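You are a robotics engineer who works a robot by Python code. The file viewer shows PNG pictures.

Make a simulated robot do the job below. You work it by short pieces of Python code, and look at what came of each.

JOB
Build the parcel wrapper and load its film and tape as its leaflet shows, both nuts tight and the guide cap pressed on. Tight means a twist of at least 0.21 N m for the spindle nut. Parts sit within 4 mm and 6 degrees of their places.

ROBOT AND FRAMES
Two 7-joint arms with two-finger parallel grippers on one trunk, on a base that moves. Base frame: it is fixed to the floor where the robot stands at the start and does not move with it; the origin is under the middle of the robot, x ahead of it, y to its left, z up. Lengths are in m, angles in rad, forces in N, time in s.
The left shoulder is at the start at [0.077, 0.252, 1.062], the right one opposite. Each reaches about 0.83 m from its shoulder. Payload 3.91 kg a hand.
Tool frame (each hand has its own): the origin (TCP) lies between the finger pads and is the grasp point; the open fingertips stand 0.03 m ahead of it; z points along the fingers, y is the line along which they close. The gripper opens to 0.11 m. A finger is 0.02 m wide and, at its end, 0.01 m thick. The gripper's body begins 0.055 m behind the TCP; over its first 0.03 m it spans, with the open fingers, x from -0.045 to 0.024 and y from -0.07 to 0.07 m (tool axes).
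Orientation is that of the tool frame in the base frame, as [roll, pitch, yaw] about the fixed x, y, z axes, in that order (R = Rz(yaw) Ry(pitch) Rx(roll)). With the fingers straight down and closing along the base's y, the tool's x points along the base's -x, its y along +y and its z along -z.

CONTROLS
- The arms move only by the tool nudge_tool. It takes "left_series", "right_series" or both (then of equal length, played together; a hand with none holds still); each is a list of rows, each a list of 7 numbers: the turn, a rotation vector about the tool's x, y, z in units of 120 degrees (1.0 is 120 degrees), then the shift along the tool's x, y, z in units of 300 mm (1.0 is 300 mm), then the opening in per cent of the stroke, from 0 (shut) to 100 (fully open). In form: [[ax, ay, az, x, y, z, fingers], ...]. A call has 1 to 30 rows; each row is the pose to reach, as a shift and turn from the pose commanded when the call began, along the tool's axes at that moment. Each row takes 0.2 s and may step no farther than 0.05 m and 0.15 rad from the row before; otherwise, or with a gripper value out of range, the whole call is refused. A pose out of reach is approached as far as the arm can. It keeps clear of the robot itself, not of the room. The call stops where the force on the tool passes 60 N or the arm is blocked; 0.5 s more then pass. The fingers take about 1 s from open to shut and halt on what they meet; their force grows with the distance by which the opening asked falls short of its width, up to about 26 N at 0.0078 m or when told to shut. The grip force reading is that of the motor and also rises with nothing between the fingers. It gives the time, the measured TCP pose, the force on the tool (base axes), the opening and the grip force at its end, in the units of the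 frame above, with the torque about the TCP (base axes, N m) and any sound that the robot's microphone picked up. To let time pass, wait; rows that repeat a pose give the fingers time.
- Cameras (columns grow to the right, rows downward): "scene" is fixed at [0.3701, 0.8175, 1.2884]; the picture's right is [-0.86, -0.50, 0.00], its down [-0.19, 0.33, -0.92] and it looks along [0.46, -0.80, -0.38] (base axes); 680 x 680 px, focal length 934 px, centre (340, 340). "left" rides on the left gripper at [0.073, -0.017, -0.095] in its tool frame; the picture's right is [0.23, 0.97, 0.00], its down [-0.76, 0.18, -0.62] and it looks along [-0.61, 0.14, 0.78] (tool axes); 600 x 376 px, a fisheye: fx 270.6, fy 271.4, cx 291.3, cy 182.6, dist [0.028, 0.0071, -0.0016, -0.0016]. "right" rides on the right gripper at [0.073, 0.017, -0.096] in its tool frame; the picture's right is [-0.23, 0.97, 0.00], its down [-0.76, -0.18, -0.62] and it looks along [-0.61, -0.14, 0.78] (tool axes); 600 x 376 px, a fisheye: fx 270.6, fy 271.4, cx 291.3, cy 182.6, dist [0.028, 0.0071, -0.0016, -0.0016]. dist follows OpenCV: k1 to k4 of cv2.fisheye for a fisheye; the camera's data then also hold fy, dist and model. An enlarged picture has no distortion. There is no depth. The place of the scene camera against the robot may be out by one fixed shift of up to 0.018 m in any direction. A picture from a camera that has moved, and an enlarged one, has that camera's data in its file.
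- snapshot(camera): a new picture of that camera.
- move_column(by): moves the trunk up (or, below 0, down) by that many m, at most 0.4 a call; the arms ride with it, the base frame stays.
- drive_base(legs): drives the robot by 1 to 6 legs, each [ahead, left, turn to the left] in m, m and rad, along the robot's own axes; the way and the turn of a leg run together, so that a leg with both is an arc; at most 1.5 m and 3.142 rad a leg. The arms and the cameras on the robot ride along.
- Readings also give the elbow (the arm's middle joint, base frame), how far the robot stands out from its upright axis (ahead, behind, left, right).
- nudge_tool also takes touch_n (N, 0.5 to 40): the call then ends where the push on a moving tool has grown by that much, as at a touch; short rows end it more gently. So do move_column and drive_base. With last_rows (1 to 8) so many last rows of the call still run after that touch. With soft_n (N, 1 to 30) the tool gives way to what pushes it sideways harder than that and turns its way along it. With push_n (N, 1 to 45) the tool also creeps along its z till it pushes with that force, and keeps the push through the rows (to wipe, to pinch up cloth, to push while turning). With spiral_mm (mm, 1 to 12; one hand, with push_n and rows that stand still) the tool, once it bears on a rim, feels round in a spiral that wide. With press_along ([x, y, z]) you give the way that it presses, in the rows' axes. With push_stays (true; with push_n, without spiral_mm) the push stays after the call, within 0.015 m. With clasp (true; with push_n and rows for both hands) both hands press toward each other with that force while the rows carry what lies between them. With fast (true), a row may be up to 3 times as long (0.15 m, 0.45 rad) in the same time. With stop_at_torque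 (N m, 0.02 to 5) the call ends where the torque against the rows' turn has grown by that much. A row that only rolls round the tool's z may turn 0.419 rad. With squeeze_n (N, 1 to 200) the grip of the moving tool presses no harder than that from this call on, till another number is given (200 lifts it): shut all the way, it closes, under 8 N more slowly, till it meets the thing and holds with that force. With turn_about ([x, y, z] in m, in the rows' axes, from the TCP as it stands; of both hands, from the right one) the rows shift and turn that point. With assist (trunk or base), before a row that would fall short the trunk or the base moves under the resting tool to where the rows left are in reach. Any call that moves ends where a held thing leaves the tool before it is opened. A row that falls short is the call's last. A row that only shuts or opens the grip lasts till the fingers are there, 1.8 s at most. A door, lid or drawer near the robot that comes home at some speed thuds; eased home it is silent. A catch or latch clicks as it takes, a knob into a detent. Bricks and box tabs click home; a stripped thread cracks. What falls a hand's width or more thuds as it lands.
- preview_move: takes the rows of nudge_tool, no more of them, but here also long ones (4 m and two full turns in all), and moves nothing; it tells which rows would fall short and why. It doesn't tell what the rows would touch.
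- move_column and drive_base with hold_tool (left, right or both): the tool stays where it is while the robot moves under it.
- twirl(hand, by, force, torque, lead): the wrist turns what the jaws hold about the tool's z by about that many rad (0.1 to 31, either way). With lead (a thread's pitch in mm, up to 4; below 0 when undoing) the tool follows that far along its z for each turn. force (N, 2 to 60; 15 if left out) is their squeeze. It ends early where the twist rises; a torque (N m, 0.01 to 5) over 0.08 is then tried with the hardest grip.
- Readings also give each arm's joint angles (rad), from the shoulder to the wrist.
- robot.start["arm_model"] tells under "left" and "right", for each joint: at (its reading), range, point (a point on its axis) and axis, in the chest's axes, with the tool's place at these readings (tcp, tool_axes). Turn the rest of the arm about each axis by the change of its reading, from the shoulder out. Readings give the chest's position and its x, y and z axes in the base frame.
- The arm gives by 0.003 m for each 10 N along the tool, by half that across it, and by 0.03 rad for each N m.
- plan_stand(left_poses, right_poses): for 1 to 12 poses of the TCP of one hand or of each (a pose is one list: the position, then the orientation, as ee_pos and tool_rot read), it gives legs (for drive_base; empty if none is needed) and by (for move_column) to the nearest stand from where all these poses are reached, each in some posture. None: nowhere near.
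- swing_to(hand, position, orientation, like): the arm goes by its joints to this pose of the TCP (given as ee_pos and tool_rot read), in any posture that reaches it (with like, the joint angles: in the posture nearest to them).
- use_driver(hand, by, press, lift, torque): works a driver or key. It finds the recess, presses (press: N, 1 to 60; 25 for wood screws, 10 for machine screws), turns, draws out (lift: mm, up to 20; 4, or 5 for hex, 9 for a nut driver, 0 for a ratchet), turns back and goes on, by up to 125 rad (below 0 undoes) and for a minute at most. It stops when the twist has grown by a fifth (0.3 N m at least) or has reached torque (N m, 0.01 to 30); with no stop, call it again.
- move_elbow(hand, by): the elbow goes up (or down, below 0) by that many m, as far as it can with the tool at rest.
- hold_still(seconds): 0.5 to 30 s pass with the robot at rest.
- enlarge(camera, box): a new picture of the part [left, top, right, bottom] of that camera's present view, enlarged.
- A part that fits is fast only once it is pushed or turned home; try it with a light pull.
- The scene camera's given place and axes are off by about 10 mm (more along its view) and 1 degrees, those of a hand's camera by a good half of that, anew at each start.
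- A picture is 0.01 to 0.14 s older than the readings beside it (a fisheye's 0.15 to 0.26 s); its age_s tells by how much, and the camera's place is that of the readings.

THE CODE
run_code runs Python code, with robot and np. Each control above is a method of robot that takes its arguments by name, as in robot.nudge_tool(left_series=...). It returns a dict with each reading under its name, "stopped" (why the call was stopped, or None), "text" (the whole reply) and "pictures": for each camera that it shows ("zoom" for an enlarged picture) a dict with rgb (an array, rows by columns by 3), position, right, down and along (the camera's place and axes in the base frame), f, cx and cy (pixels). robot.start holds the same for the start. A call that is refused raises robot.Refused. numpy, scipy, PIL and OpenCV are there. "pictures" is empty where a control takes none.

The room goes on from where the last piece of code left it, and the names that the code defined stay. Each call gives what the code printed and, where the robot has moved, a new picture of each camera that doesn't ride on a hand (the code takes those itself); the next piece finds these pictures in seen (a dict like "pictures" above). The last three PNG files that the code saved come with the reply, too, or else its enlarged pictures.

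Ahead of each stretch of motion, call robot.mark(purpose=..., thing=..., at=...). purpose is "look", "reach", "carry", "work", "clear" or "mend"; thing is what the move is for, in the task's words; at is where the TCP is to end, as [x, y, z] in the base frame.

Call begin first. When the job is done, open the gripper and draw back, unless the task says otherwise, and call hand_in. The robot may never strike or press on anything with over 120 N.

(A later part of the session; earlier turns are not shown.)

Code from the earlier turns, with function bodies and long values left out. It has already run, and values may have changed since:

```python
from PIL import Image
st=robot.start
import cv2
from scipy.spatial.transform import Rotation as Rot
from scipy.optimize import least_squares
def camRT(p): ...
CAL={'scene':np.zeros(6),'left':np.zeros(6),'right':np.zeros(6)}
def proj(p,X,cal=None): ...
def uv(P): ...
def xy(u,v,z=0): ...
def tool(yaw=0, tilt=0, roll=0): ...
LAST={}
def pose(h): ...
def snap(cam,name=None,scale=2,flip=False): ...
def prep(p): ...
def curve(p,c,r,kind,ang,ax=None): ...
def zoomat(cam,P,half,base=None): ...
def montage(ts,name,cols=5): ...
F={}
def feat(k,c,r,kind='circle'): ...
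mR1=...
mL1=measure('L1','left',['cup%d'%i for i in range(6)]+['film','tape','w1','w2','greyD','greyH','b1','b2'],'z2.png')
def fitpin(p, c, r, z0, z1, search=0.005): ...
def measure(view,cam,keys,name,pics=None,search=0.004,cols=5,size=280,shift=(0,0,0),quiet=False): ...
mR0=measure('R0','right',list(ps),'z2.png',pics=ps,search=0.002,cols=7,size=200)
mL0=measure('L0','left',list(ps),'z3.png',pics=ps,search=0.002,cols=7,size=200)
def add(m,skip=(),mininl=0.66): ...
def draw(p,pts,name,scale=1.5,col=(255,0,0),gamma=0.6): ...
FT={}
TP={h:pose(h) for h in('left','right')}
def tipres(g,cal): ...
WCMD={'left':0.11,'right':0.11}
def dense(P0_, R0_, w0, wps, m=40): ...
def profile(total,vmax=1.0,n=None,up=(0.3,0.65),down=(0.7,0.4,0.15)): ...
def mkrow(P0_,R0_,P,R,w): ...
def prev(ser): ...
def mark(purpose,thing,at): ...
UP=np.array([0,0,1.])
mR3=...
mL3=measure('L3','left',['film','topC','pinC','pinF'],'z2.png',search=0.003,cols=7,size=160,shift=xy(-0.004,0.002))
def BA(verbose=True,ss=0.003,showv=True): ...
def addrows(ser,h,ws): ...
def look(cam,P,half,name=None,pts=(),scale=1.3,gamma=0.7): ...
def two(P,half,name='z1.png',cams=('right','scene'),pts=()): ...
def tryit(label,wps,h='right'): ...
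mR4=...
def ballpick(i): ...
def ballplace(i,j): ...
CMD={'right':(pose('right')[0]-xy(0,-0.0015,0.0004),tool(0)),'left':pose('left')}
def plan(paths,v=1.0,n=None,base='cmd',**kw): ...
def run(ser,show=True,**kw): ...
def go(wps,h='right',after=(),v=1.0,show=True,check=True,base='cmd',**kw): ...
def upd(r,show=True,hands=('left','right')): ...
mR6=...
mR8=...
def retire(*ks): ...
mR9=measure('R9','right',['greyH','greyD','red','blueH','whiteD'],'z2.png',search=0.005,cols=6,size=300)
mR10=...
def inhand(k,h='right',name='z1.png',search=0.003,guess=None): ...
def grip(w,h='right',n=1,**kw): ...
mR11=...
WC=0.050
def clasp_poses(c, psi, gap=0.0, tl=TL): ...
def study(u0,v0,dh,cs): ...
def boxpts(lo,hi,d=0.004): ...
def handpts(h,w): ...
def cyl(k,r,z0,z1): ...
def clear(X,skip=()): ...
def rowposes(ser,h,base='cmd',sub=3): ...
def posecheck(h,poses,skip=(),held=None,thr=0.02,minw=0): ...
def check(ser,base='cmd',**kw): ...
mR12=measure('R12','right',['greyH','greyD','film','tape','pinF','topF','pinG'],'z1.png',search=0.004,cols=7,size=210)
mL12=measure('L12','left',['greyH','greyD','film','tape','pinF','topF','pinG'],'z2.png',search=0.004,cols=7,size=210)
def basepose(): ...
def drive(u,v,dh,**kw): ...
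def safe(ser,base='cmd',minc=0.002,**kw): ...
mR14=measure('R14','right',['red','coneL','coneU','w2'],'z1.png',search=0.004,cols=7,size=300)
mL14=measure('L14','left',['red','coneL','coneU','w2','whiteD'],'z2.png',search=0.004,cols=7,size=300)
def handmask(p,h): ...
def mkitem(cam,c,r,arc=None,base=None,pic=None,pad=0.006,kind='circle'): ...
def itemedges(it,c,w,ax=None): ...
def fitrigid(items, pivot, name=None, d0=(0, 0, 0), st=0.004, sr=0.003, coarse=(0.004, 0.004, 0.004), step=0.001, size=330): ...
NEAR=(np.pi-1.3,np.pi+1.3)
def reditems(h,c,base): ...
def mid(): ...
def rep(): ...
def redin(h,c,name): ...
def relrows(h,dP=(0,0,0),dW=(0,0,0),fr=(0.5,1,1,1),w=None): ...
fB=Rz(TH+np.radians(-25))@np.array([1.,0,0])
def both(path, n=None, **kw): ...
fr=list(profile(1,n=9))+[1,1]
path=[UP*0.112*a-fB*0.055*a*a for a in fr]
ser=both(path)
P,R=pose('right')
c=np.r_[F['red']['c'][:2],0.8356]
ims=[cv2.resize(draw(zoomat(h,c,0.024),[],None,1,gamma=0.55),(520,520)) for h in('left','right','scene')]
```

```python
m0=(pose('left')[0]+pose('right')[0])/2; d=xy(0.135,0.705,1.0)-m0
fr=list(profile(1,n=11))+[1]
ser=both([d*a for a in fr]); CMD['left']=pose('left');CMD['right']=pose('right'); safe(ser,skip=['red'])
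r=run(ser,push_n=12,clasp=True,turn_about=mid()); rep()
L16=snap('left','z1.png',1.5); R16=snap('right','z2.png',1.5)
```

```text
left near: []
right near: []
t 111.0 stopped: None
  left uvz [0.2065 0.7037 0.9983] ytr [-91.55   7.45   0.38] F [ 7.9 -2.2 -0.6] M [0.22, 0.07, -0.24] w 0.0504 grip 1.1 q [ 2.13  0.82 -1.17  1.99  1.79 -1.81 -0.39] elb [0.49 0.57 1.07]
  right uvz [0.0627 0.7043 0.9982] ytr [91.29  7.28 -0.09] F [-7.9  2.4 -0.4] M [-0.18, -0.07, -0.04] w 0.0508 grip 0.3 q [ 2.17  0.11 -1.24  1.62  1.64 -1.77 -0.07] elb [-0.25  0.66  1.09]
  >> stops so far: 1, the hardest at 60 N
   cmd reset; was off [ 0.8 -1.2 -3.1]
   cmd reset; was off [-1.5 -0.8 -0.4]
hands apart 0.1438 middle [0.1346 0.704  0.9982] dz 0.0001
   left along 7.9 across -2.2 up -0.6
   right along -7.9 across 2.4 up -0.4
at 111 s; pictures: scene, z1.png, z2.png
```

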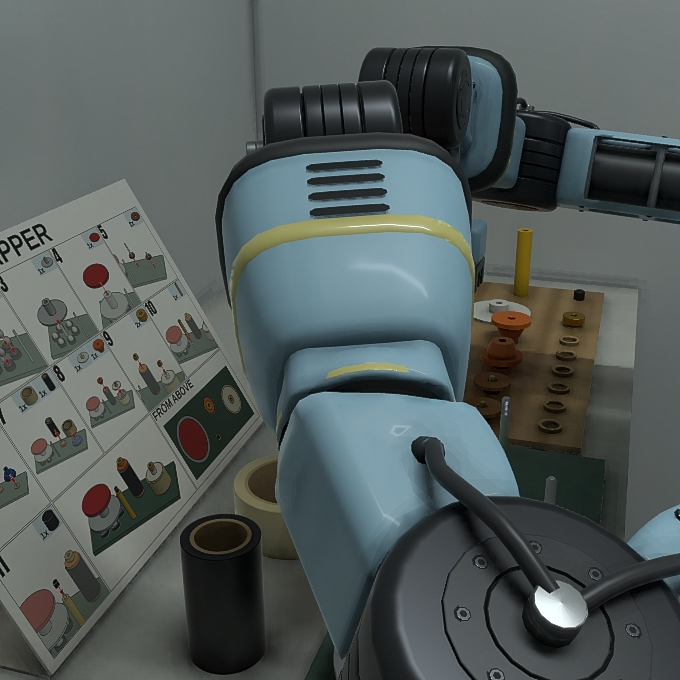

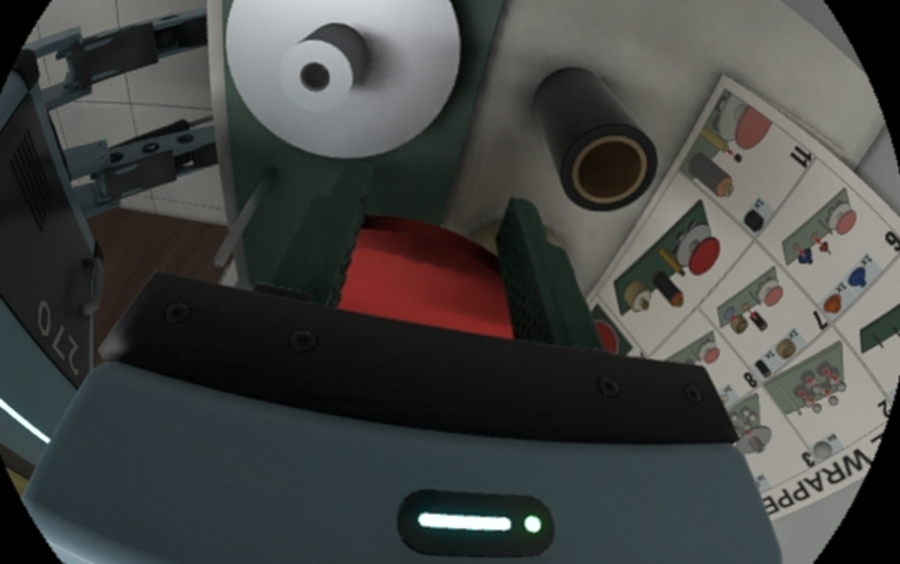

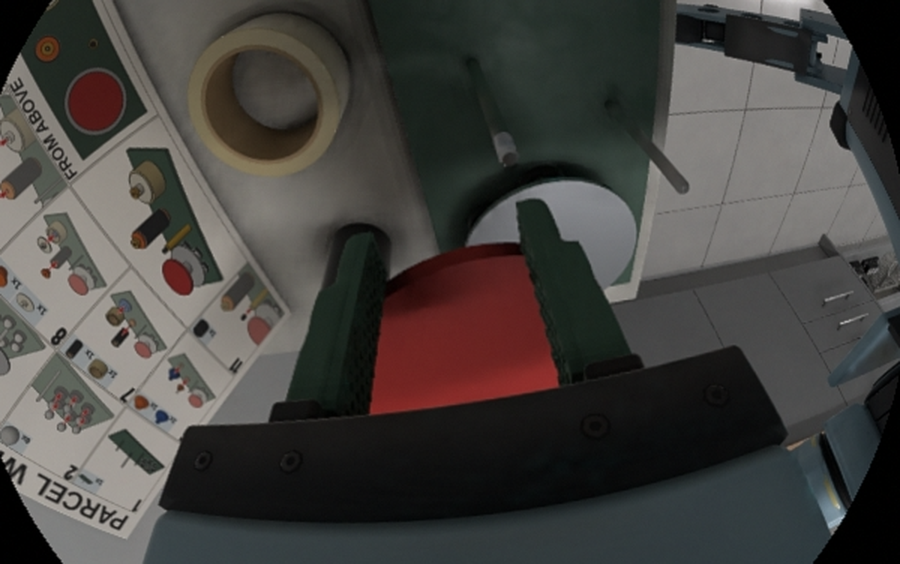

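```python
PZ={}
for h,nm in(('right','z1.png'),('left','z2.png')):
    P,R=pose(h); p=zoomat(h,P+R@np.array([-0.012,0,0.015]),0.04); PZ[h]=p
    w=LAST[h+'_width']; pts=[P+R@np.array([x_,s*w/2,z]) for s in(-1,1) for x_ in(-.0095,) for z in(0.03,0.025,0.02,0.015,0.01,0.005,0)]
    draw(p,pts,nm,1.5)
```

```text
at 111 s; pictures: z1.png, z2.png
```

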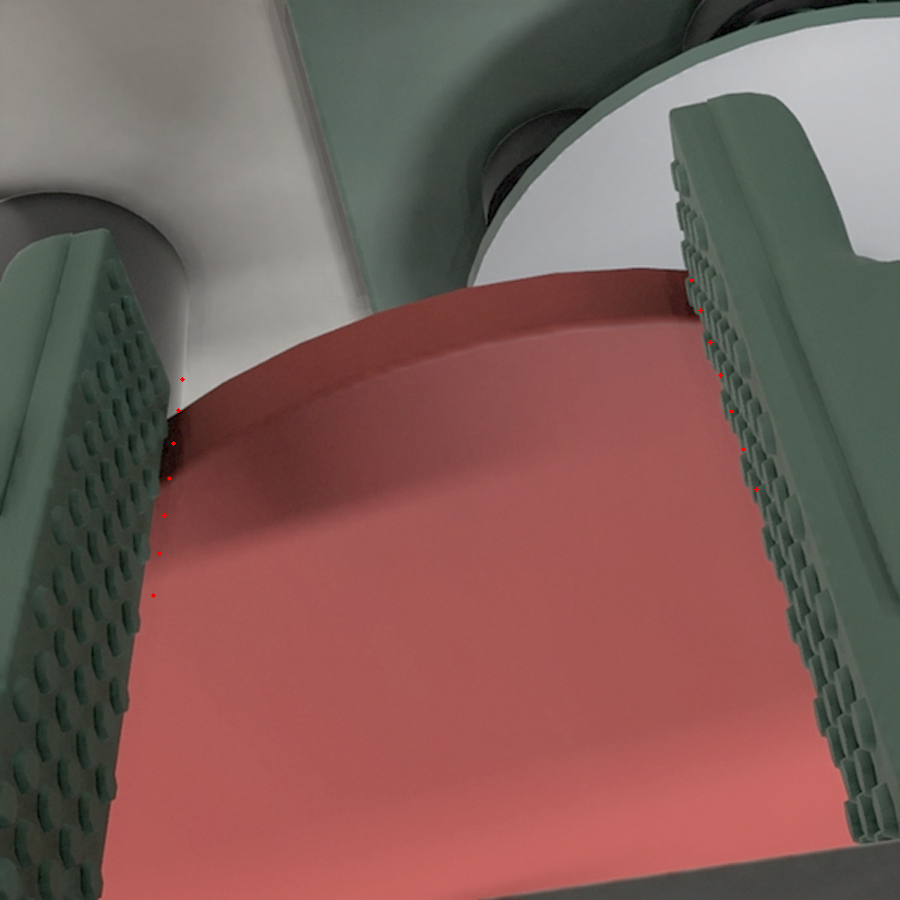

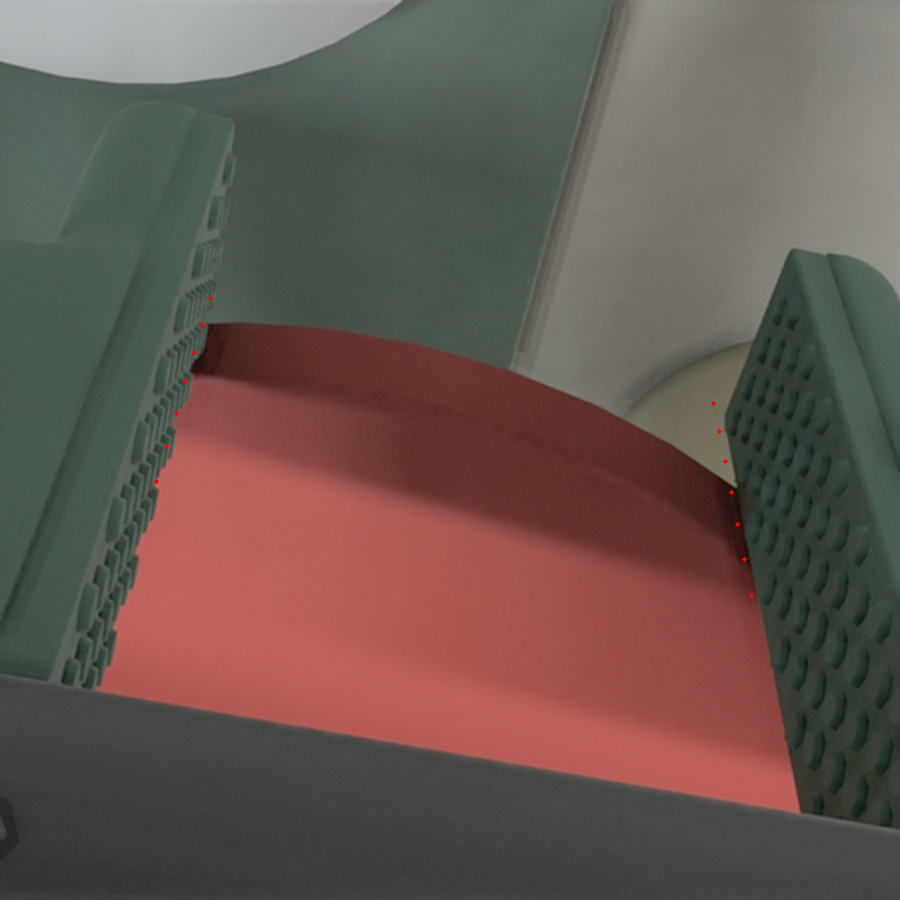

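```python
F['greyH']['c']=xy(0.2113,0.6372,0.8880); F['greyD']['c']=xy(0.2113,0.6372,0.8429); F['film']['r']=0.02195; F['tape']['r']=0.0505
feat('tapeI',F['tape']['c'],0.038)
def localize(h,keys,pivot,name=None,d0=(0,0,0),**kw):
    base=snap(h); its=[mkitem(h,F[k]['c'],F[k]['r'],base=base) for k in keys]
    x=fitrigid(its,pivot,name,d0=d0,**kw); return (x,np.array(pivot,float))
def fixpic(p,loc):
    x,pv=loc; Ri=Rot.from_rotvec(x[3:]).inv(); q=dict(p)
    for k in('right','down','along'): q[k]=Ri.apply(np.array(p[k],float))
    q['position']=pv+Ri.apply(np.array(p['position'])-x[:3]-pv); return q
def tomap(P,loc): x,pv=loc; return pv+Rot.from_rotvec(x[3:]).inv().apply(np.array(P)-x[:3]-pv)
pv=xy(0.135,0.704,0.95)
LOC={'left':localize('left',['greyH','greyD','film'],pv,'z1.png'),'right':localize('right',['tape','greyD','topF'],pv,'z2.png')}
```

```text
shift uvz mm [ 1.6  -2.79  1.75] turn mrad [-1.   5.   5.5] sd [0.1 0.1 0.1 1.5 0.9 0.5] inl ['160/160', '116/116', '160/160']
shift uvz mm [ 1.01 -0.83 -0.04] turn mrad [ 2.4  2.5 -2.2] sd [0.1 0.1 0.2 0.7 0.7 0.5] inl ['108/160', '71/119', '145/160']
at 111 s; pictures: z1.png, z2.png
```

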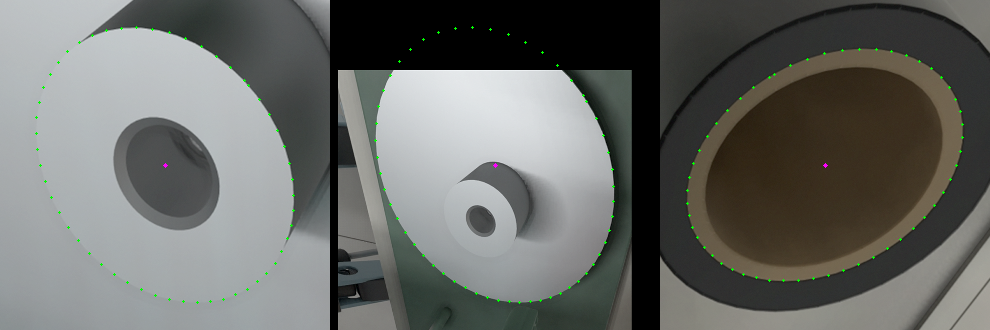

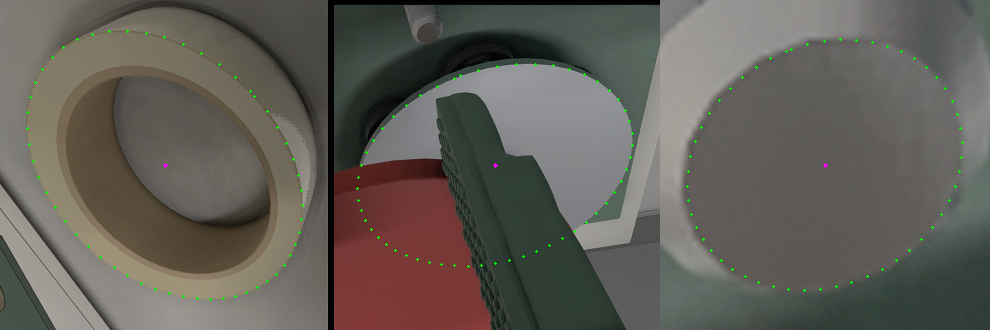

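```python
def fitplatter(pics,c0,tilt0,name=None,w0=1.6):
    # c0: middle of the underside; tilt0: rotation vector of its axis. Returns the same.
    its=[]
    for h,p in pics.items():
        its+=[(0.0,dict(p=p,r=0.065,ang=np.linspace(np.pi-1.2,np.pi+1.2,150),kind='circle'),1.0),(0.008,dict(p=p,r=0.0646,ang=np.linspace(-np.pi,np.pi,300),kind='circle'),0.5)]
    def geo(x,dz): ax=Rot.from_rotvec([x[3],x[4],0]).apply(UP); return x[:3]+ax*dz,ax
    x=np.r_[c0,tilt0[:2]]; x00=x.copy()
    for wmm in(w0,1.2,0.8,0.5,0.4,0.3):
        E=[]
        for dz,it,wt in its:
            c,ax=geo(x,dz); it['ppm']=it['p']['f']/0.15; E.append(itemedges(it,c,wmm*it['ppm']/1000,ax))
        def f(x,parts=False):
            r=[]
            for (dz,it,wt),e in zip(its,E):
                c,ax=geo(x,dz); r.append(np.zeros(0) if e is None else wt*e[3]*((proj(it['p'],curve(it['p'],c,it['r'],'circle',e[2],ax))-e[0])*e[1]).sum(1)/np.hypot(.5,.00012*it['ppm']))
            return r if parts else np.concatenate(r+[(x-x00)/np.array([.003,.003,.003,.04,.04])*3])
        s=least_squares(f,x,x_scale=[1e-3]*3+[1e-2]*2,loss='soft_l1'); x=s.x
    sd=3*np.sqrt(np.diag(np.linalg.pinv(s.jac.T@s.jac))); ax=geo(x,0)[1]
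    print('platter',uv(x[:3]),'axis deg toward u,v',np.degrees(uv(ax)[:2]).round(1),'sd',(sd*1000).round(1),[('%d/%d'%((np.abs(r)<1.3).sum(),e[4]) if e else '-') for r,e in zip(f(x,True),E)])
    if name:
        ims=[draw(p,np.r_[curve(p,geo(x,0)[0],.065,'circle',np.linspace(1.9,4.4,50),ax),curve(p,geo(x,.008)[0],.0646,'circle',np.linspace(0,6.28,120),ax)],None,1.2,col=(0,255,0)) for p in pics.values()]
        Image.fromarray(np.hstack(ims)).save(name)
    return x[:3],np.r_[x[3:5],0],ax
def platterpics():
    out={}
    for h in('left','right'):
        P,R=pose(h); p=zoomat(h,P+R@np.array([-0.03,0,0.015]),0.052); p['mask']=handmask(p,h); out[h]=fixpic(p,LOC[h])
    return out
# first guess from where the rim crosses the finger edges
K=[]
for h,s,z in(('right',-1,.025),('right',1,.032),('left',-1,.025),('left',1,.0165)):
    P,R=pose(h); K.append(tomap(P+R@np.array([-.0095,s*.0255,z]),LOC[h]))
K=np.array(K); c0=K.mean(0); n=np.linalg.svd(K-c0)[2][2]; n*=np.sign(n[2]); print(uv(c0),np.degrees(uv(n)[:2]))
pp=platterpics(); cP_,tP_,aP_=fitplatter(pp,c0,np.cross(UP,n),'z1.png')
```

```text
[0.1339 0.7056 0.9741] [-2.5704 -8.344 ]
platter [0.1343 0.7047 0.9747] axis deg toward u,v [-2.8 -8.3] sd [ 1.8  0.9  0.3 16.5 33.5] ['37/40', '13/33', '41/42', '31/34']
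at 111 s; pictures: z1.png
```

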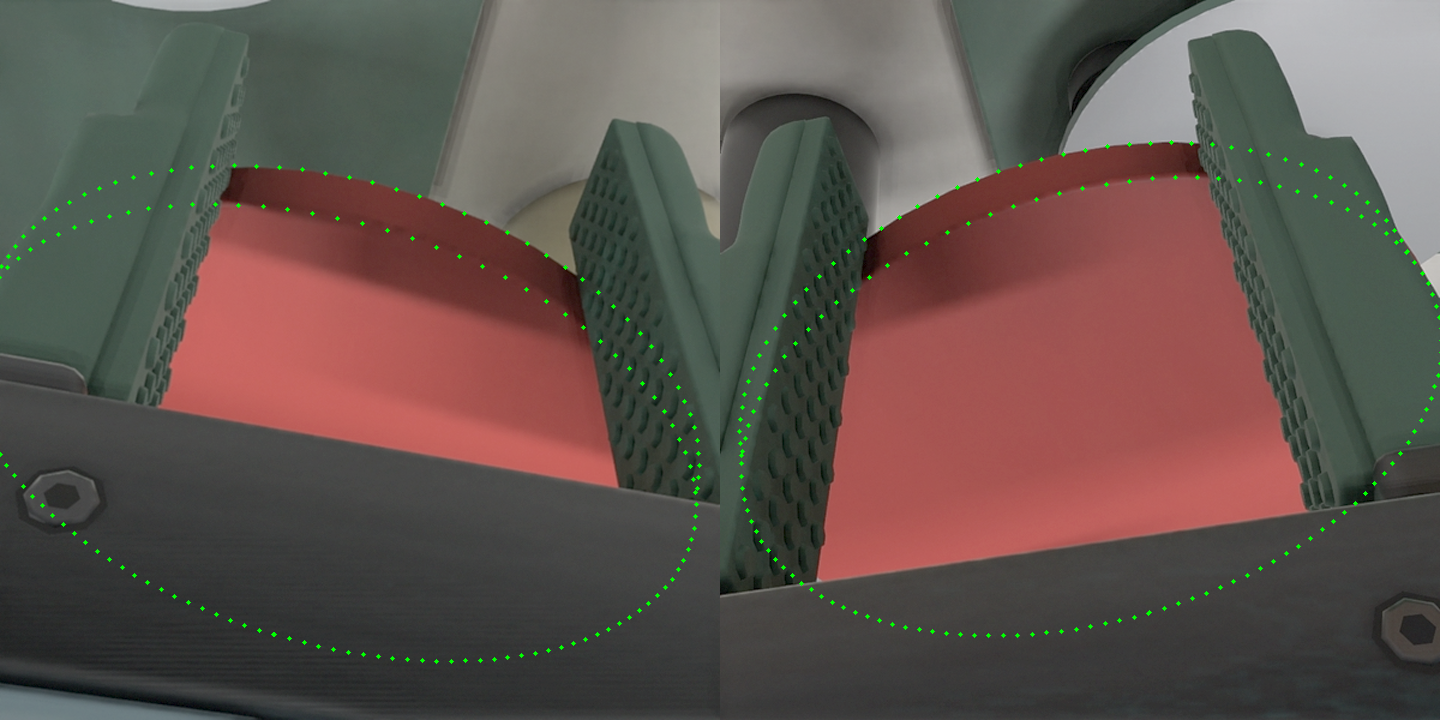

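```python
def pivot_rows(cmap,fr,dfun,om,extra=None):
    # both hands carry the point cmap by dfun(a) and turn about it by om*a
    ser={}
    for h in('left','right'):
        P,R=pose(h); rows=[]
        for a in fr:
            w_=np.array(om)*a; d=np.array(dfun(a))
            if extra and h in extra:
                w_=w_+extra[h]*a; d=d+np.cross(extra[h]*a,cmap-P)
            rows.append([float(x) for x in np.r_[R.T@w_/np.radians(120),R.T@d/0.3,WCMD[h]/0.0011]])
        ser[h+'_series']=rows
    P,R=pose('right'); return ser,[float(x) for x in R.T@(cmap+LOC['right'][0][:3]-P)]
mark('mend','red platter',xy(0.14,0.637,0.91))
ser,ta=pivot_rows(cP_,[.3,.6,1,1,1,1,1],lambda a:np.zeros(3),np.zeros(3),{'left':UP*-0.010})
r=run(ser,push_n=18,clasp=True,turn_about=ta); rep()
pp=platterpics(); cP_,tP_,aP_=fitplatter(pp,cP_,tP_,'z1.png')
```

```text
t 112.7 stopped: None
  left uvz [0.2062 0.7043 0.9972] ytr [-91.95   6.7    0.26] F [18.  -1.4 -0.6] M [0.38, 0.16, -0.23] w 0.0499 grip 0.8 q [ 2.13  0.81 -1.18  1.98  1.79 -1.82 -0.39] elb [0.49 0.58 1.07]
  right uvz [0.0634 0.704  0.998 ] ytr [91.52  6.59 -0.03] F [-17.9   1.8  -1.2] M [-0.44, -0.21, 0.13] w 0.0506 grip 0.2 q [ 2.18  0.1  -1.25  1.61  1.64 -1.78 -0.07] elb [-0.25  0.66  1.09]
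  >> stops so far: 1, the hardest at 60 N
   cmd reset; was off [-0.3  1.3 -1.1]
   cmd reset; was off [ 0.7 -0.4 -0.2]
hands apart 0.1428 middle [0.1348 0.7041 0.9976] dz -0.0008
   left along 18.0 across -1.4 up -0.6
   right along -17.9 across 1.9 up -1.2
platter [0.1356 0.6999 0.9743] axis deg toward u,v [-5.3 -2.5] sd [ 3.   1.3  0.1 25.8 65.1] ['27/40', '11/33', '43/43', '24/34']
at 113 s; pictures: scene, z1.png
```

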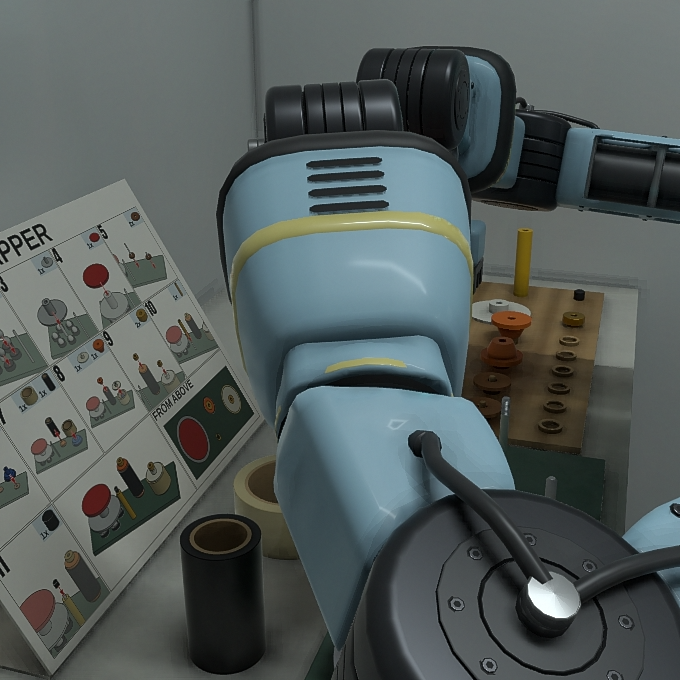

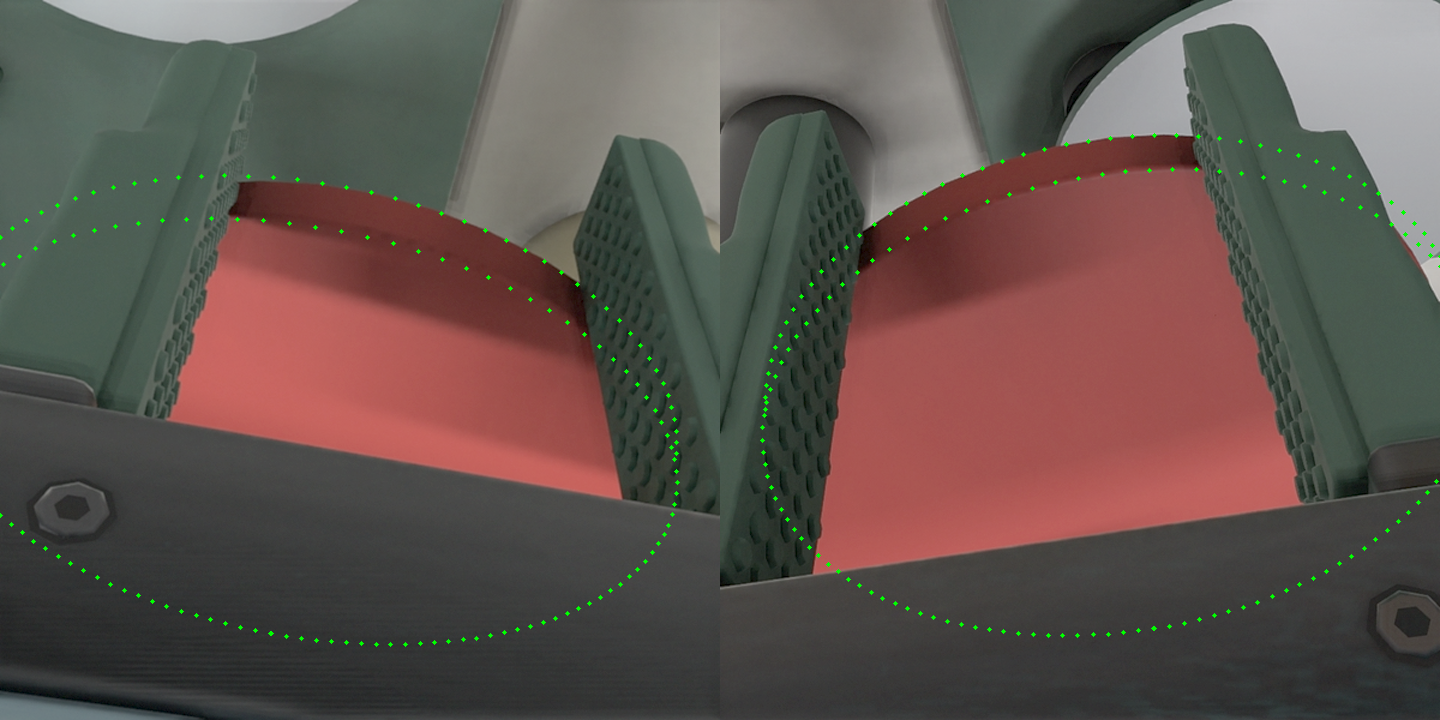

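```python
cP_=xy(0.1343,0.7047,0.9742); aP_=UP+xy(np.radians(-3.0),np.radians(-8.3)); aP_/=np.linalg.norm(aP_); om=np.cross(aP_,UP)
d=np.r_[F['greyH']['c'][:2],0.926]-cP_
def dfun(a): return np.r_[d[:2]*np.sin(min(1,a/0.85)*np.pi/2),d[2]*a**2.2]
S=np.linspace(0,1,400); Ls=np.r_[0,np.cumsum(np.linalg.norm(np.diff([dfun(a) for a in S],axis=0),axis=1))]
fr=list(np.interp(profile(1,n=24,up=(.25,.5,.75),down=(.75,.5,.25))*Ls[-1],Ls,S))+[1,1,1]
ser,ta=pivot_rows(cP_,fr,dfun,om)
# clearance with the true TCP paths
for h in('left','right'):
    P,R=pose(h); ps=[(cP_+dfun(a)+Rot.from_rotvec(om*a).apply(P-cP_),Rot.from_rotvec(om*a).as_matrix()@R,WC) for a in np.linspace(0,1,30)]; posecheck(h,ps,skip=['red'],thr=0.03)
print(ta,Ls[-1])
mark('carry','red platter',xy(0.14,0.637,0.915))
r=run(ser,push_n=18,clasp=True,turn_about=ta); rep()
ims=[]
for h in('left','right'):
    P,R=pose(h); p=zoomat(h,P+R@np.array([-0.012,0,0.015]),0.045); w=LAST[h+'_width']
    ims.append(draw(p,[P+R@np.array([-.0095,s*w/2,z]) for s in(-1,1) for z in(0.03,0.025,0.02,0.015,0.01,0.005,0)],None,1.3))
Image.fromarray(np.hstack(ims)).save('z1.png'); L17=snap('left','z2.png',1.5); R17=snap('right','z3.png',1.5)
```

```text
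left near: []
right near: [('pinF', 'finger', 22, '0/29')]
[-0.06864184599298236, -0.0018278916391510885, 0.03192429953068269] 0.13047518283349216
t 118.5 stopped: None
  left uvz [0.2849 0.6387 0.944 ] ytr [-90.8   10.2    8.51] F [17.7 -0.4 -2.5] M [0.4, 0.02, -0.4] w 0.0504 grip 1.3 q [ 1.94  1.14 -1.12  2.17  1.88 -1.76 -0.52] elb [0.55 0.49 1.04]
  right uvz [0.14   0.6398 0.9562] ytr [91.06  3.95 -8.23] F [-17.8   1.2   1.2] M [-0.4, -0.07, 0.28] w 0.0508 grip 1.3 q [ 2.11 -0.13 -1.3   1.5   1.67 -1.77  0.06] elb [-0.17  0.65  1.06]
  >> stops so far: 1, the hardest at 60 N
   cmd reset; was off [ 1.6  1.9 -5. ]
   cmd reset; was off [-0.4  3.4  6.4]
hands apart 0.1454 middle [0.2124 0.6393 0.9501] dz -0.0122
   left along 17.9 across -0.3 up -2.5
   right along -17.8 across 1.1 up 1.2
at 118 s; pictures: scene, z1.png, z2.png, z3.png
```

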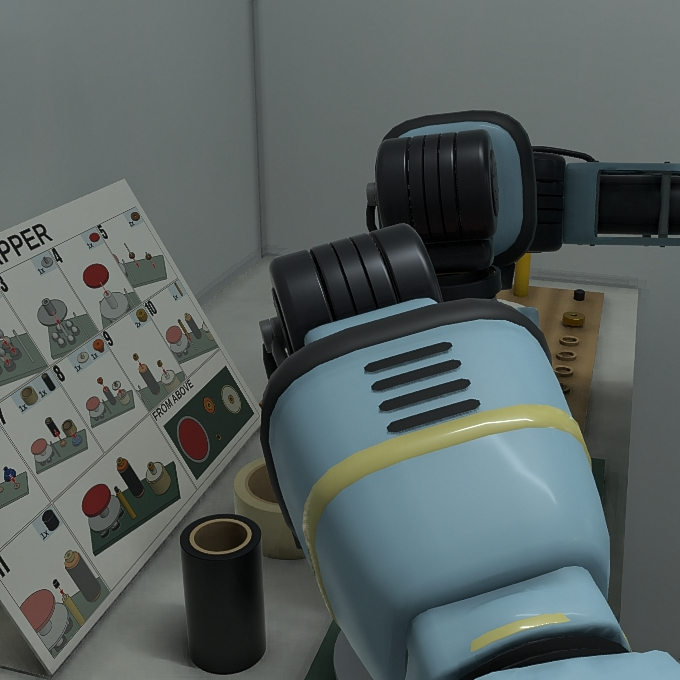

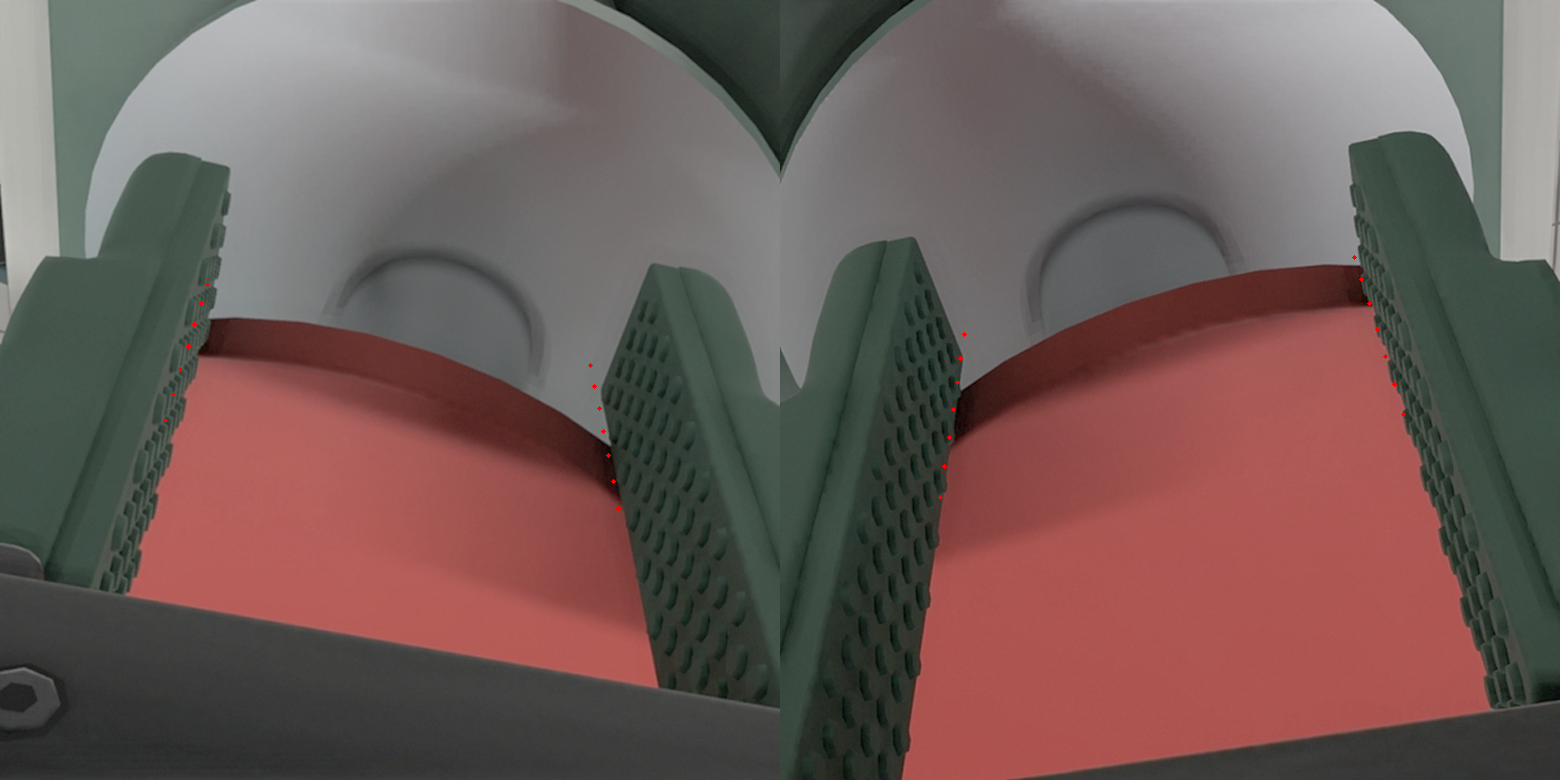

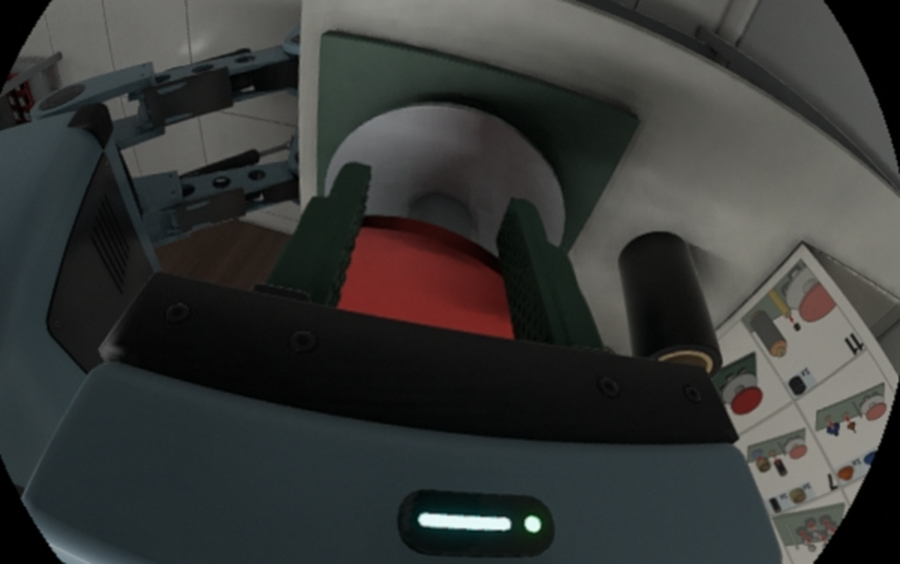

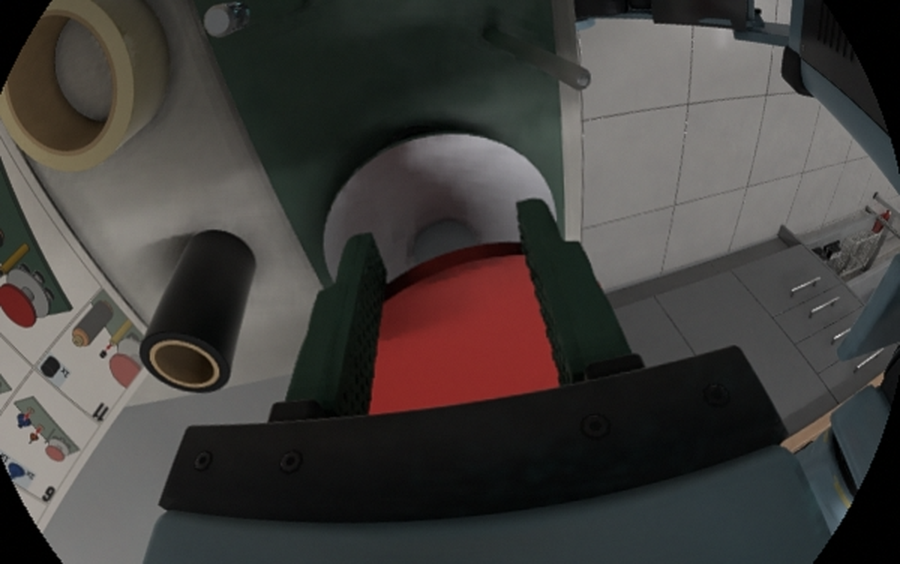

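```python
r=upd(robot.hold_still(seconds=0.5)); rep()
pv=np.r_[F['greyH']['c'][:2],0.90]
def localize2(h,its,pivot,name=None,**kw):
    x=fitrigid(its,pivot,name,**kw); return (x,np.array(pivot,float))
base=snap('left'); c=F['greyD']['c']
a=mkitem('left',c,0.075,(np.pi-1.9,np.pi+1.9),base=base)
LOC['left']=localize2('left',[a,mkitem('left',c-UP*0.005,0.075,(np.pi-1.0,np.pi+1.0),pic=a['p']),mkitem('left',F['film']['c'],0.02195,base=base),mkitem('left',np.r_[F['film']['c'][:2],0.800],0.029,NEAR,base=base)],pv,'z1.png',d0=xy(0.0015,-0.002,0.001))
base=snap('right'); a=mkitem('right',c,0.075,(np.pi-1.9,np.pi+1.9),base=base)
LOC['right']=localize2('right',[a,mkitem('right',F['film']['c'],0.02195,base=base),mkitem('right',F['tape']['c'],0.0505,base=base),mkitem('right',F['topF']['c'],0.0029,base=base)],pv,'z2.png',coarse=(.003,.003,.003))
ims=[]
for h in('left','right'):
    P,R=pose(h); p=zoomat(h,P+R@np.array([-0.012,0,0.015]),0.04); w=LAST[h+'_width']; PZ[h]=p
    ims.append(draw(p,[P+R@np.array([-.0095,s*w/2,z]) for s in(-1,1) for z in(0.03,0.025,0.02,0.015,0.01,0.005,0)],None,1.3))
Image.fromarray(np.hstack(ims)).save('z3.png')
```

```text
t 119.0 stopped: None
  left uvz [0.2849 0.6387 0.944 ] ytr [-90.8   10.2    8.51] F [17.6  0.  -1.4] M [0.36, 0.05, -0.43] w 0.0504 grip 1.6 q [ 1.94  1.14 -1.12  2.17  1.88 -1.76 -0.52] elb [0.55 0.49 1.05]
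  right uvz [0.14   0.6398 0.9561] ytr [91.06  3.95 -8.23] F [-17.8   1.1   1. ] M [-0.44, -0.08, 0.31] w 0.0508 grip 1.5 q [ 2.11 -0.13 -1.3   1.5   1.67 -1.77  0.06] elb [-0.17  0.65  1.06]
  >> stops so far: 1, the hardest at 60 N
hands apart 0.1454 middle [0.2124 0.6393 0.95  ] dz -0.0121
   left along 17.7 across 0.2 up -1.4
   right along -17.8 across 1.0 up 1.0
shift uvz mm [-1.65  0.22  1.49] turn mrad [1.7 1.6 8.7] sd [0.2 0.4 0.8 5.2 3.2 1.7] inl ['51/57', '43/52', '-', '67/67']
shift uvz mm [ 1.67 -2.66  3.13] turn mrad [4.  0.2 0.2] sd [0.1 0.1 0.2 0.5 0.9 0.4] inl ['8/62', '158/160', '114/160', '65/160']
at 119 s; pictures: scene, z1.png, z2.png, z3.png
```

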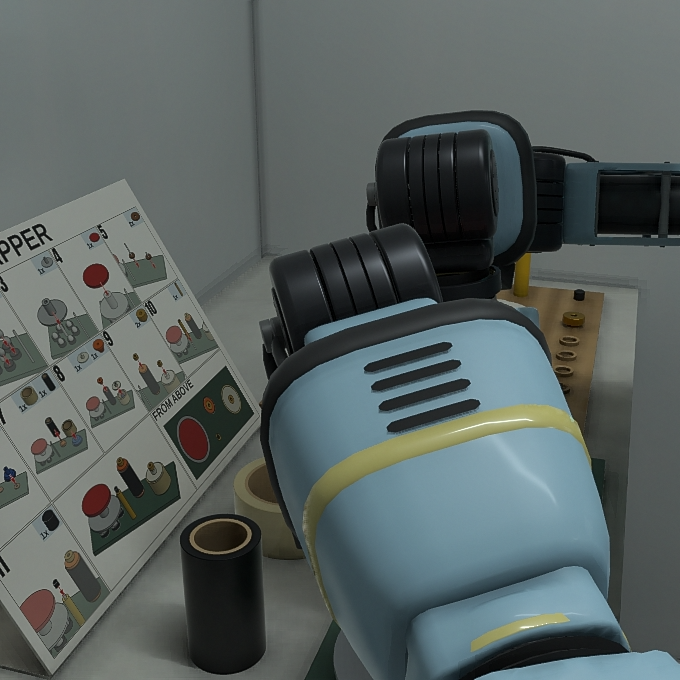

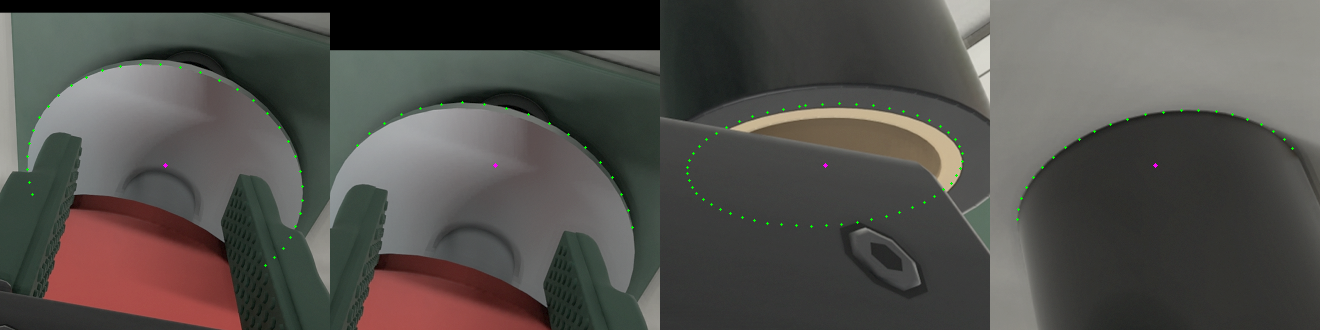

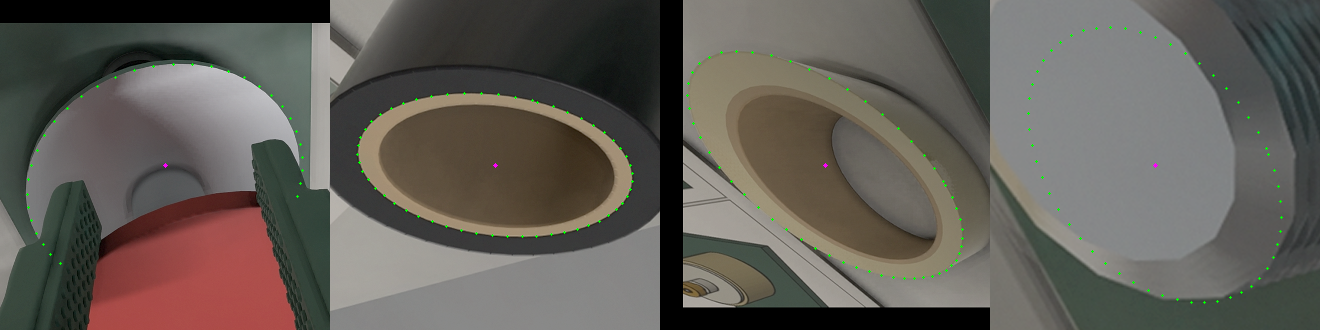

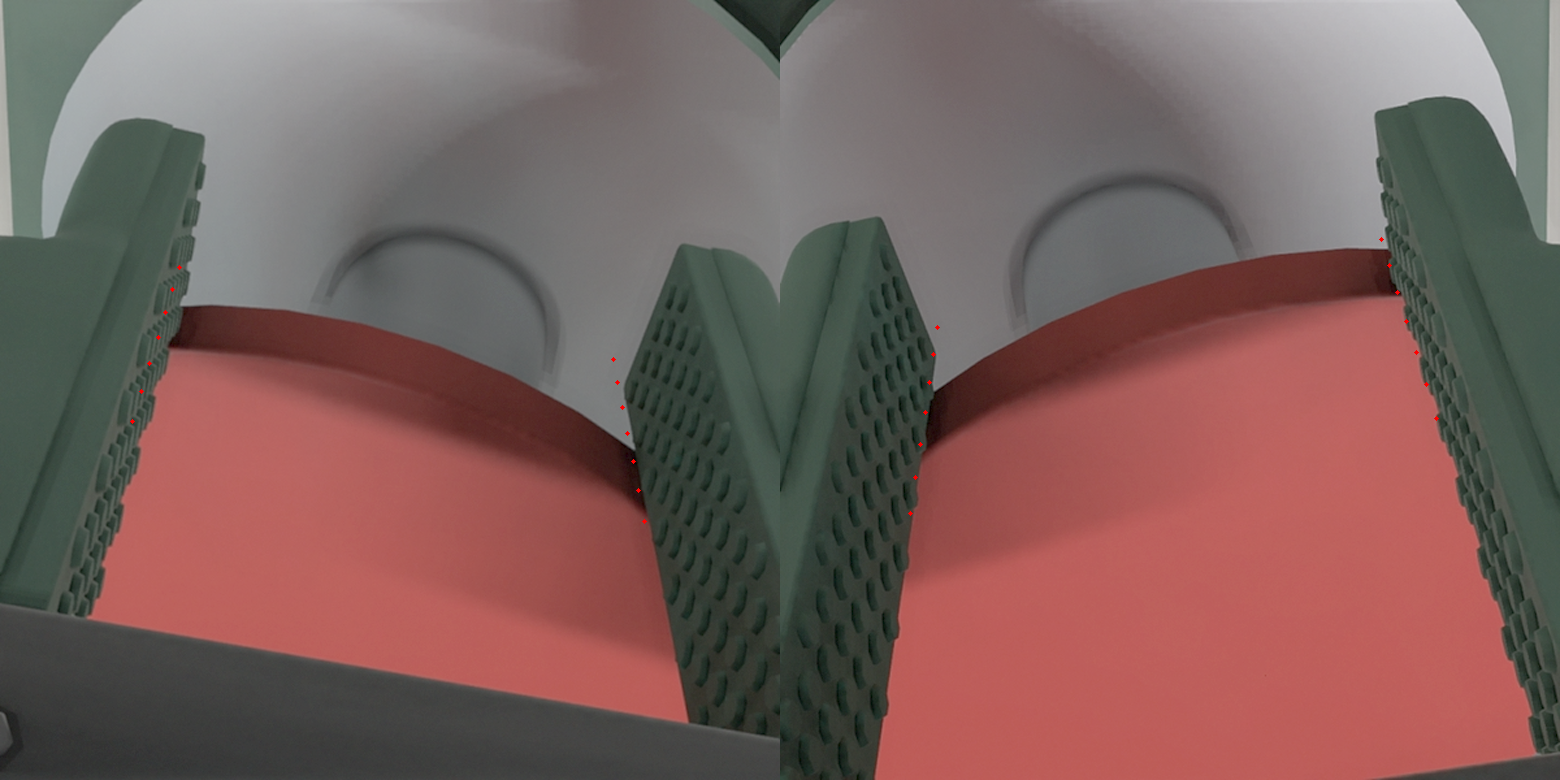

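```python
for h in('left','right'):
    for nm,p,(P,R) in(('calib',FT[h,1],TP[h]),('now',PZ[h],pose(h))):
        Rc,t=camRT(p); print(h,nm,(R.T@(t-P)*1000).round(2),(Rot.from_matrix(R.T@Rc).as_rotvec()*1000).round(1))
print(CAL)
```

```text
left calib [ 74.01 -17.33 -93.52] [-563.5 -450.2 1286.1]
left now [ 72.13 -16.44 -94.8 ] [-569.2 -450.8 1286.6]
right calib [ 72.97  17.88 -96.96] [-476.  -603.1 1722. ]
right now [ 71.17  17.72 -98.62] [-479.4 -603.1 1723.2]
{'scene': array([-0.0045,  0.0057,  0.0072, -0.0129, -0.0002,  0.0112]), 'left': array([ 0.0104,  0.0018, -0.0079,  0.0002,  0.01  , -0.0034]), 'right': array([ 0.0072,  0.0036,  0.008 , -0.0055, -0.0065, -0.0004])}
at 119 s; pictures: none, as the robot has not moved
```

```python
def P6(p,r): return np.array(p,float),Rot.from_euler('xyz',r).as_matrix()
def PT(u,v,z,y,t,r): return xy(u,v,z),tool(y,t,r)
RD={'R0':P6(st['right_ee_pos'],st['right_tool_rot']),'L0':P6(st['left_ee_pos'],st['left_tool_rot']),'R1':TP['right'],'L1':TP['left'],
'R3':PT(-0.2098,0.6034,0.8954,-0.09,-0.11,0.03),'L3':PT(0.4685,0.5,1.0176,-49.9,30.25,-0.03),'R4':PT(0.2633,0.6365,0.884,0.02,0.06,0.09),'R6':PT(-0.4624,0.6023,0.8452,0.31,0.11,0.21),
'R8':PT(-0.2681,0.8316,0.9226,0.42,0.06,0.09),'R9':PT(-0.2669,0.8348,0.8816,-0.32,0.86,2.73),'R10':PT(-0.3518,0.819,0.9014,-70.06,-0.29,-0.32),'R11':PT(0.2138,0.6361,0.9216,0.25,-0.17,0.03),
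'R12':PT(0.0126,0.7996,1.0085,89.86,8.19,-0.09),'L12':PT(0.188,0.7997,1.0102,-89.89,8.08,-0.03),'R14':PT(-0.5176,0.8006,0.8894,64.76,8.25,-0.15),'L14':PT(-0.3691,0.8706,0.8906,-115.21,8.02,-0.09)}
MM={'R0':mR0,'L0':mL0,'R1':mR1,'L1':mL1,'R3':mR3,'L3':mL3,'R4':mR4,'R6':mR6,'R8':mR8,'R9':mR9,'R10':mR10,'R11':mR11,'R12':mR12,'L12':mL12,'R14':mR14,'L14':mL14}
for v in sorted(RD):
    p=next(iter(MM[v].values()))['p']; Rc,t=camRT(p); P,R=RD[v]
    print(v,(R.T@(t-P)*1000).round(1),(Rot.from_matrix(R.T@Rc).as_rotvec()*1000).round(1))
```

```text
L0 [ 73.8 -18.1 -94.1] [-567.  -450.3 1287.8]
L1 [ 74.  -17.3 -93.5] [-563.5 -450.2 1286.1]
L12 [ 73.2 -17.2 -94. ] [-568.5 -448.8 1287.1]
L14 [ 72.4 -16.2 -95.8] [-566.7 -452.8 1285.6]
L3 [ 73.8 -18.  -95.3] [-566.2 -451.7 1286. ]
R0 [ 73.6  16.7 -97.2] [-477.2 -600.8 1722.5]
R1 [ 73.   17.9 -97. ] [-476.  -603.1 1722. ]
R10 [ 73.9  17.3 -97.4] [-473.8 -606.1 1726.1]
R11 [ 72.9  15.5 -96.4] [-476.3 -601.4 1724.7]
R12 [ 72.5  18.4 -95.9] [-479.  -602.9 1723.5]
R14 [ 73.1  16.4 -95.8] [-476.3 -600.7 1722.2]
R3 [ 71.1  15.5 -96.9] [-476.1 -602.8 1722.9]
R4 [ 73.2  17.7 -96.4] [-478.6 -601.9 1723.5]
R6 [ 72.3  16.6 -95.8] [-478.5 -602.5 1724.9]
R8 [ 73.   17.3 -96.5] [-478.3 -600.  1723.7]
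R9 [ 72.7  17.4 -95.9] [-478.8 -601.2 1722.8]
at 119 s; pictures: none, as the robot has not moved
```

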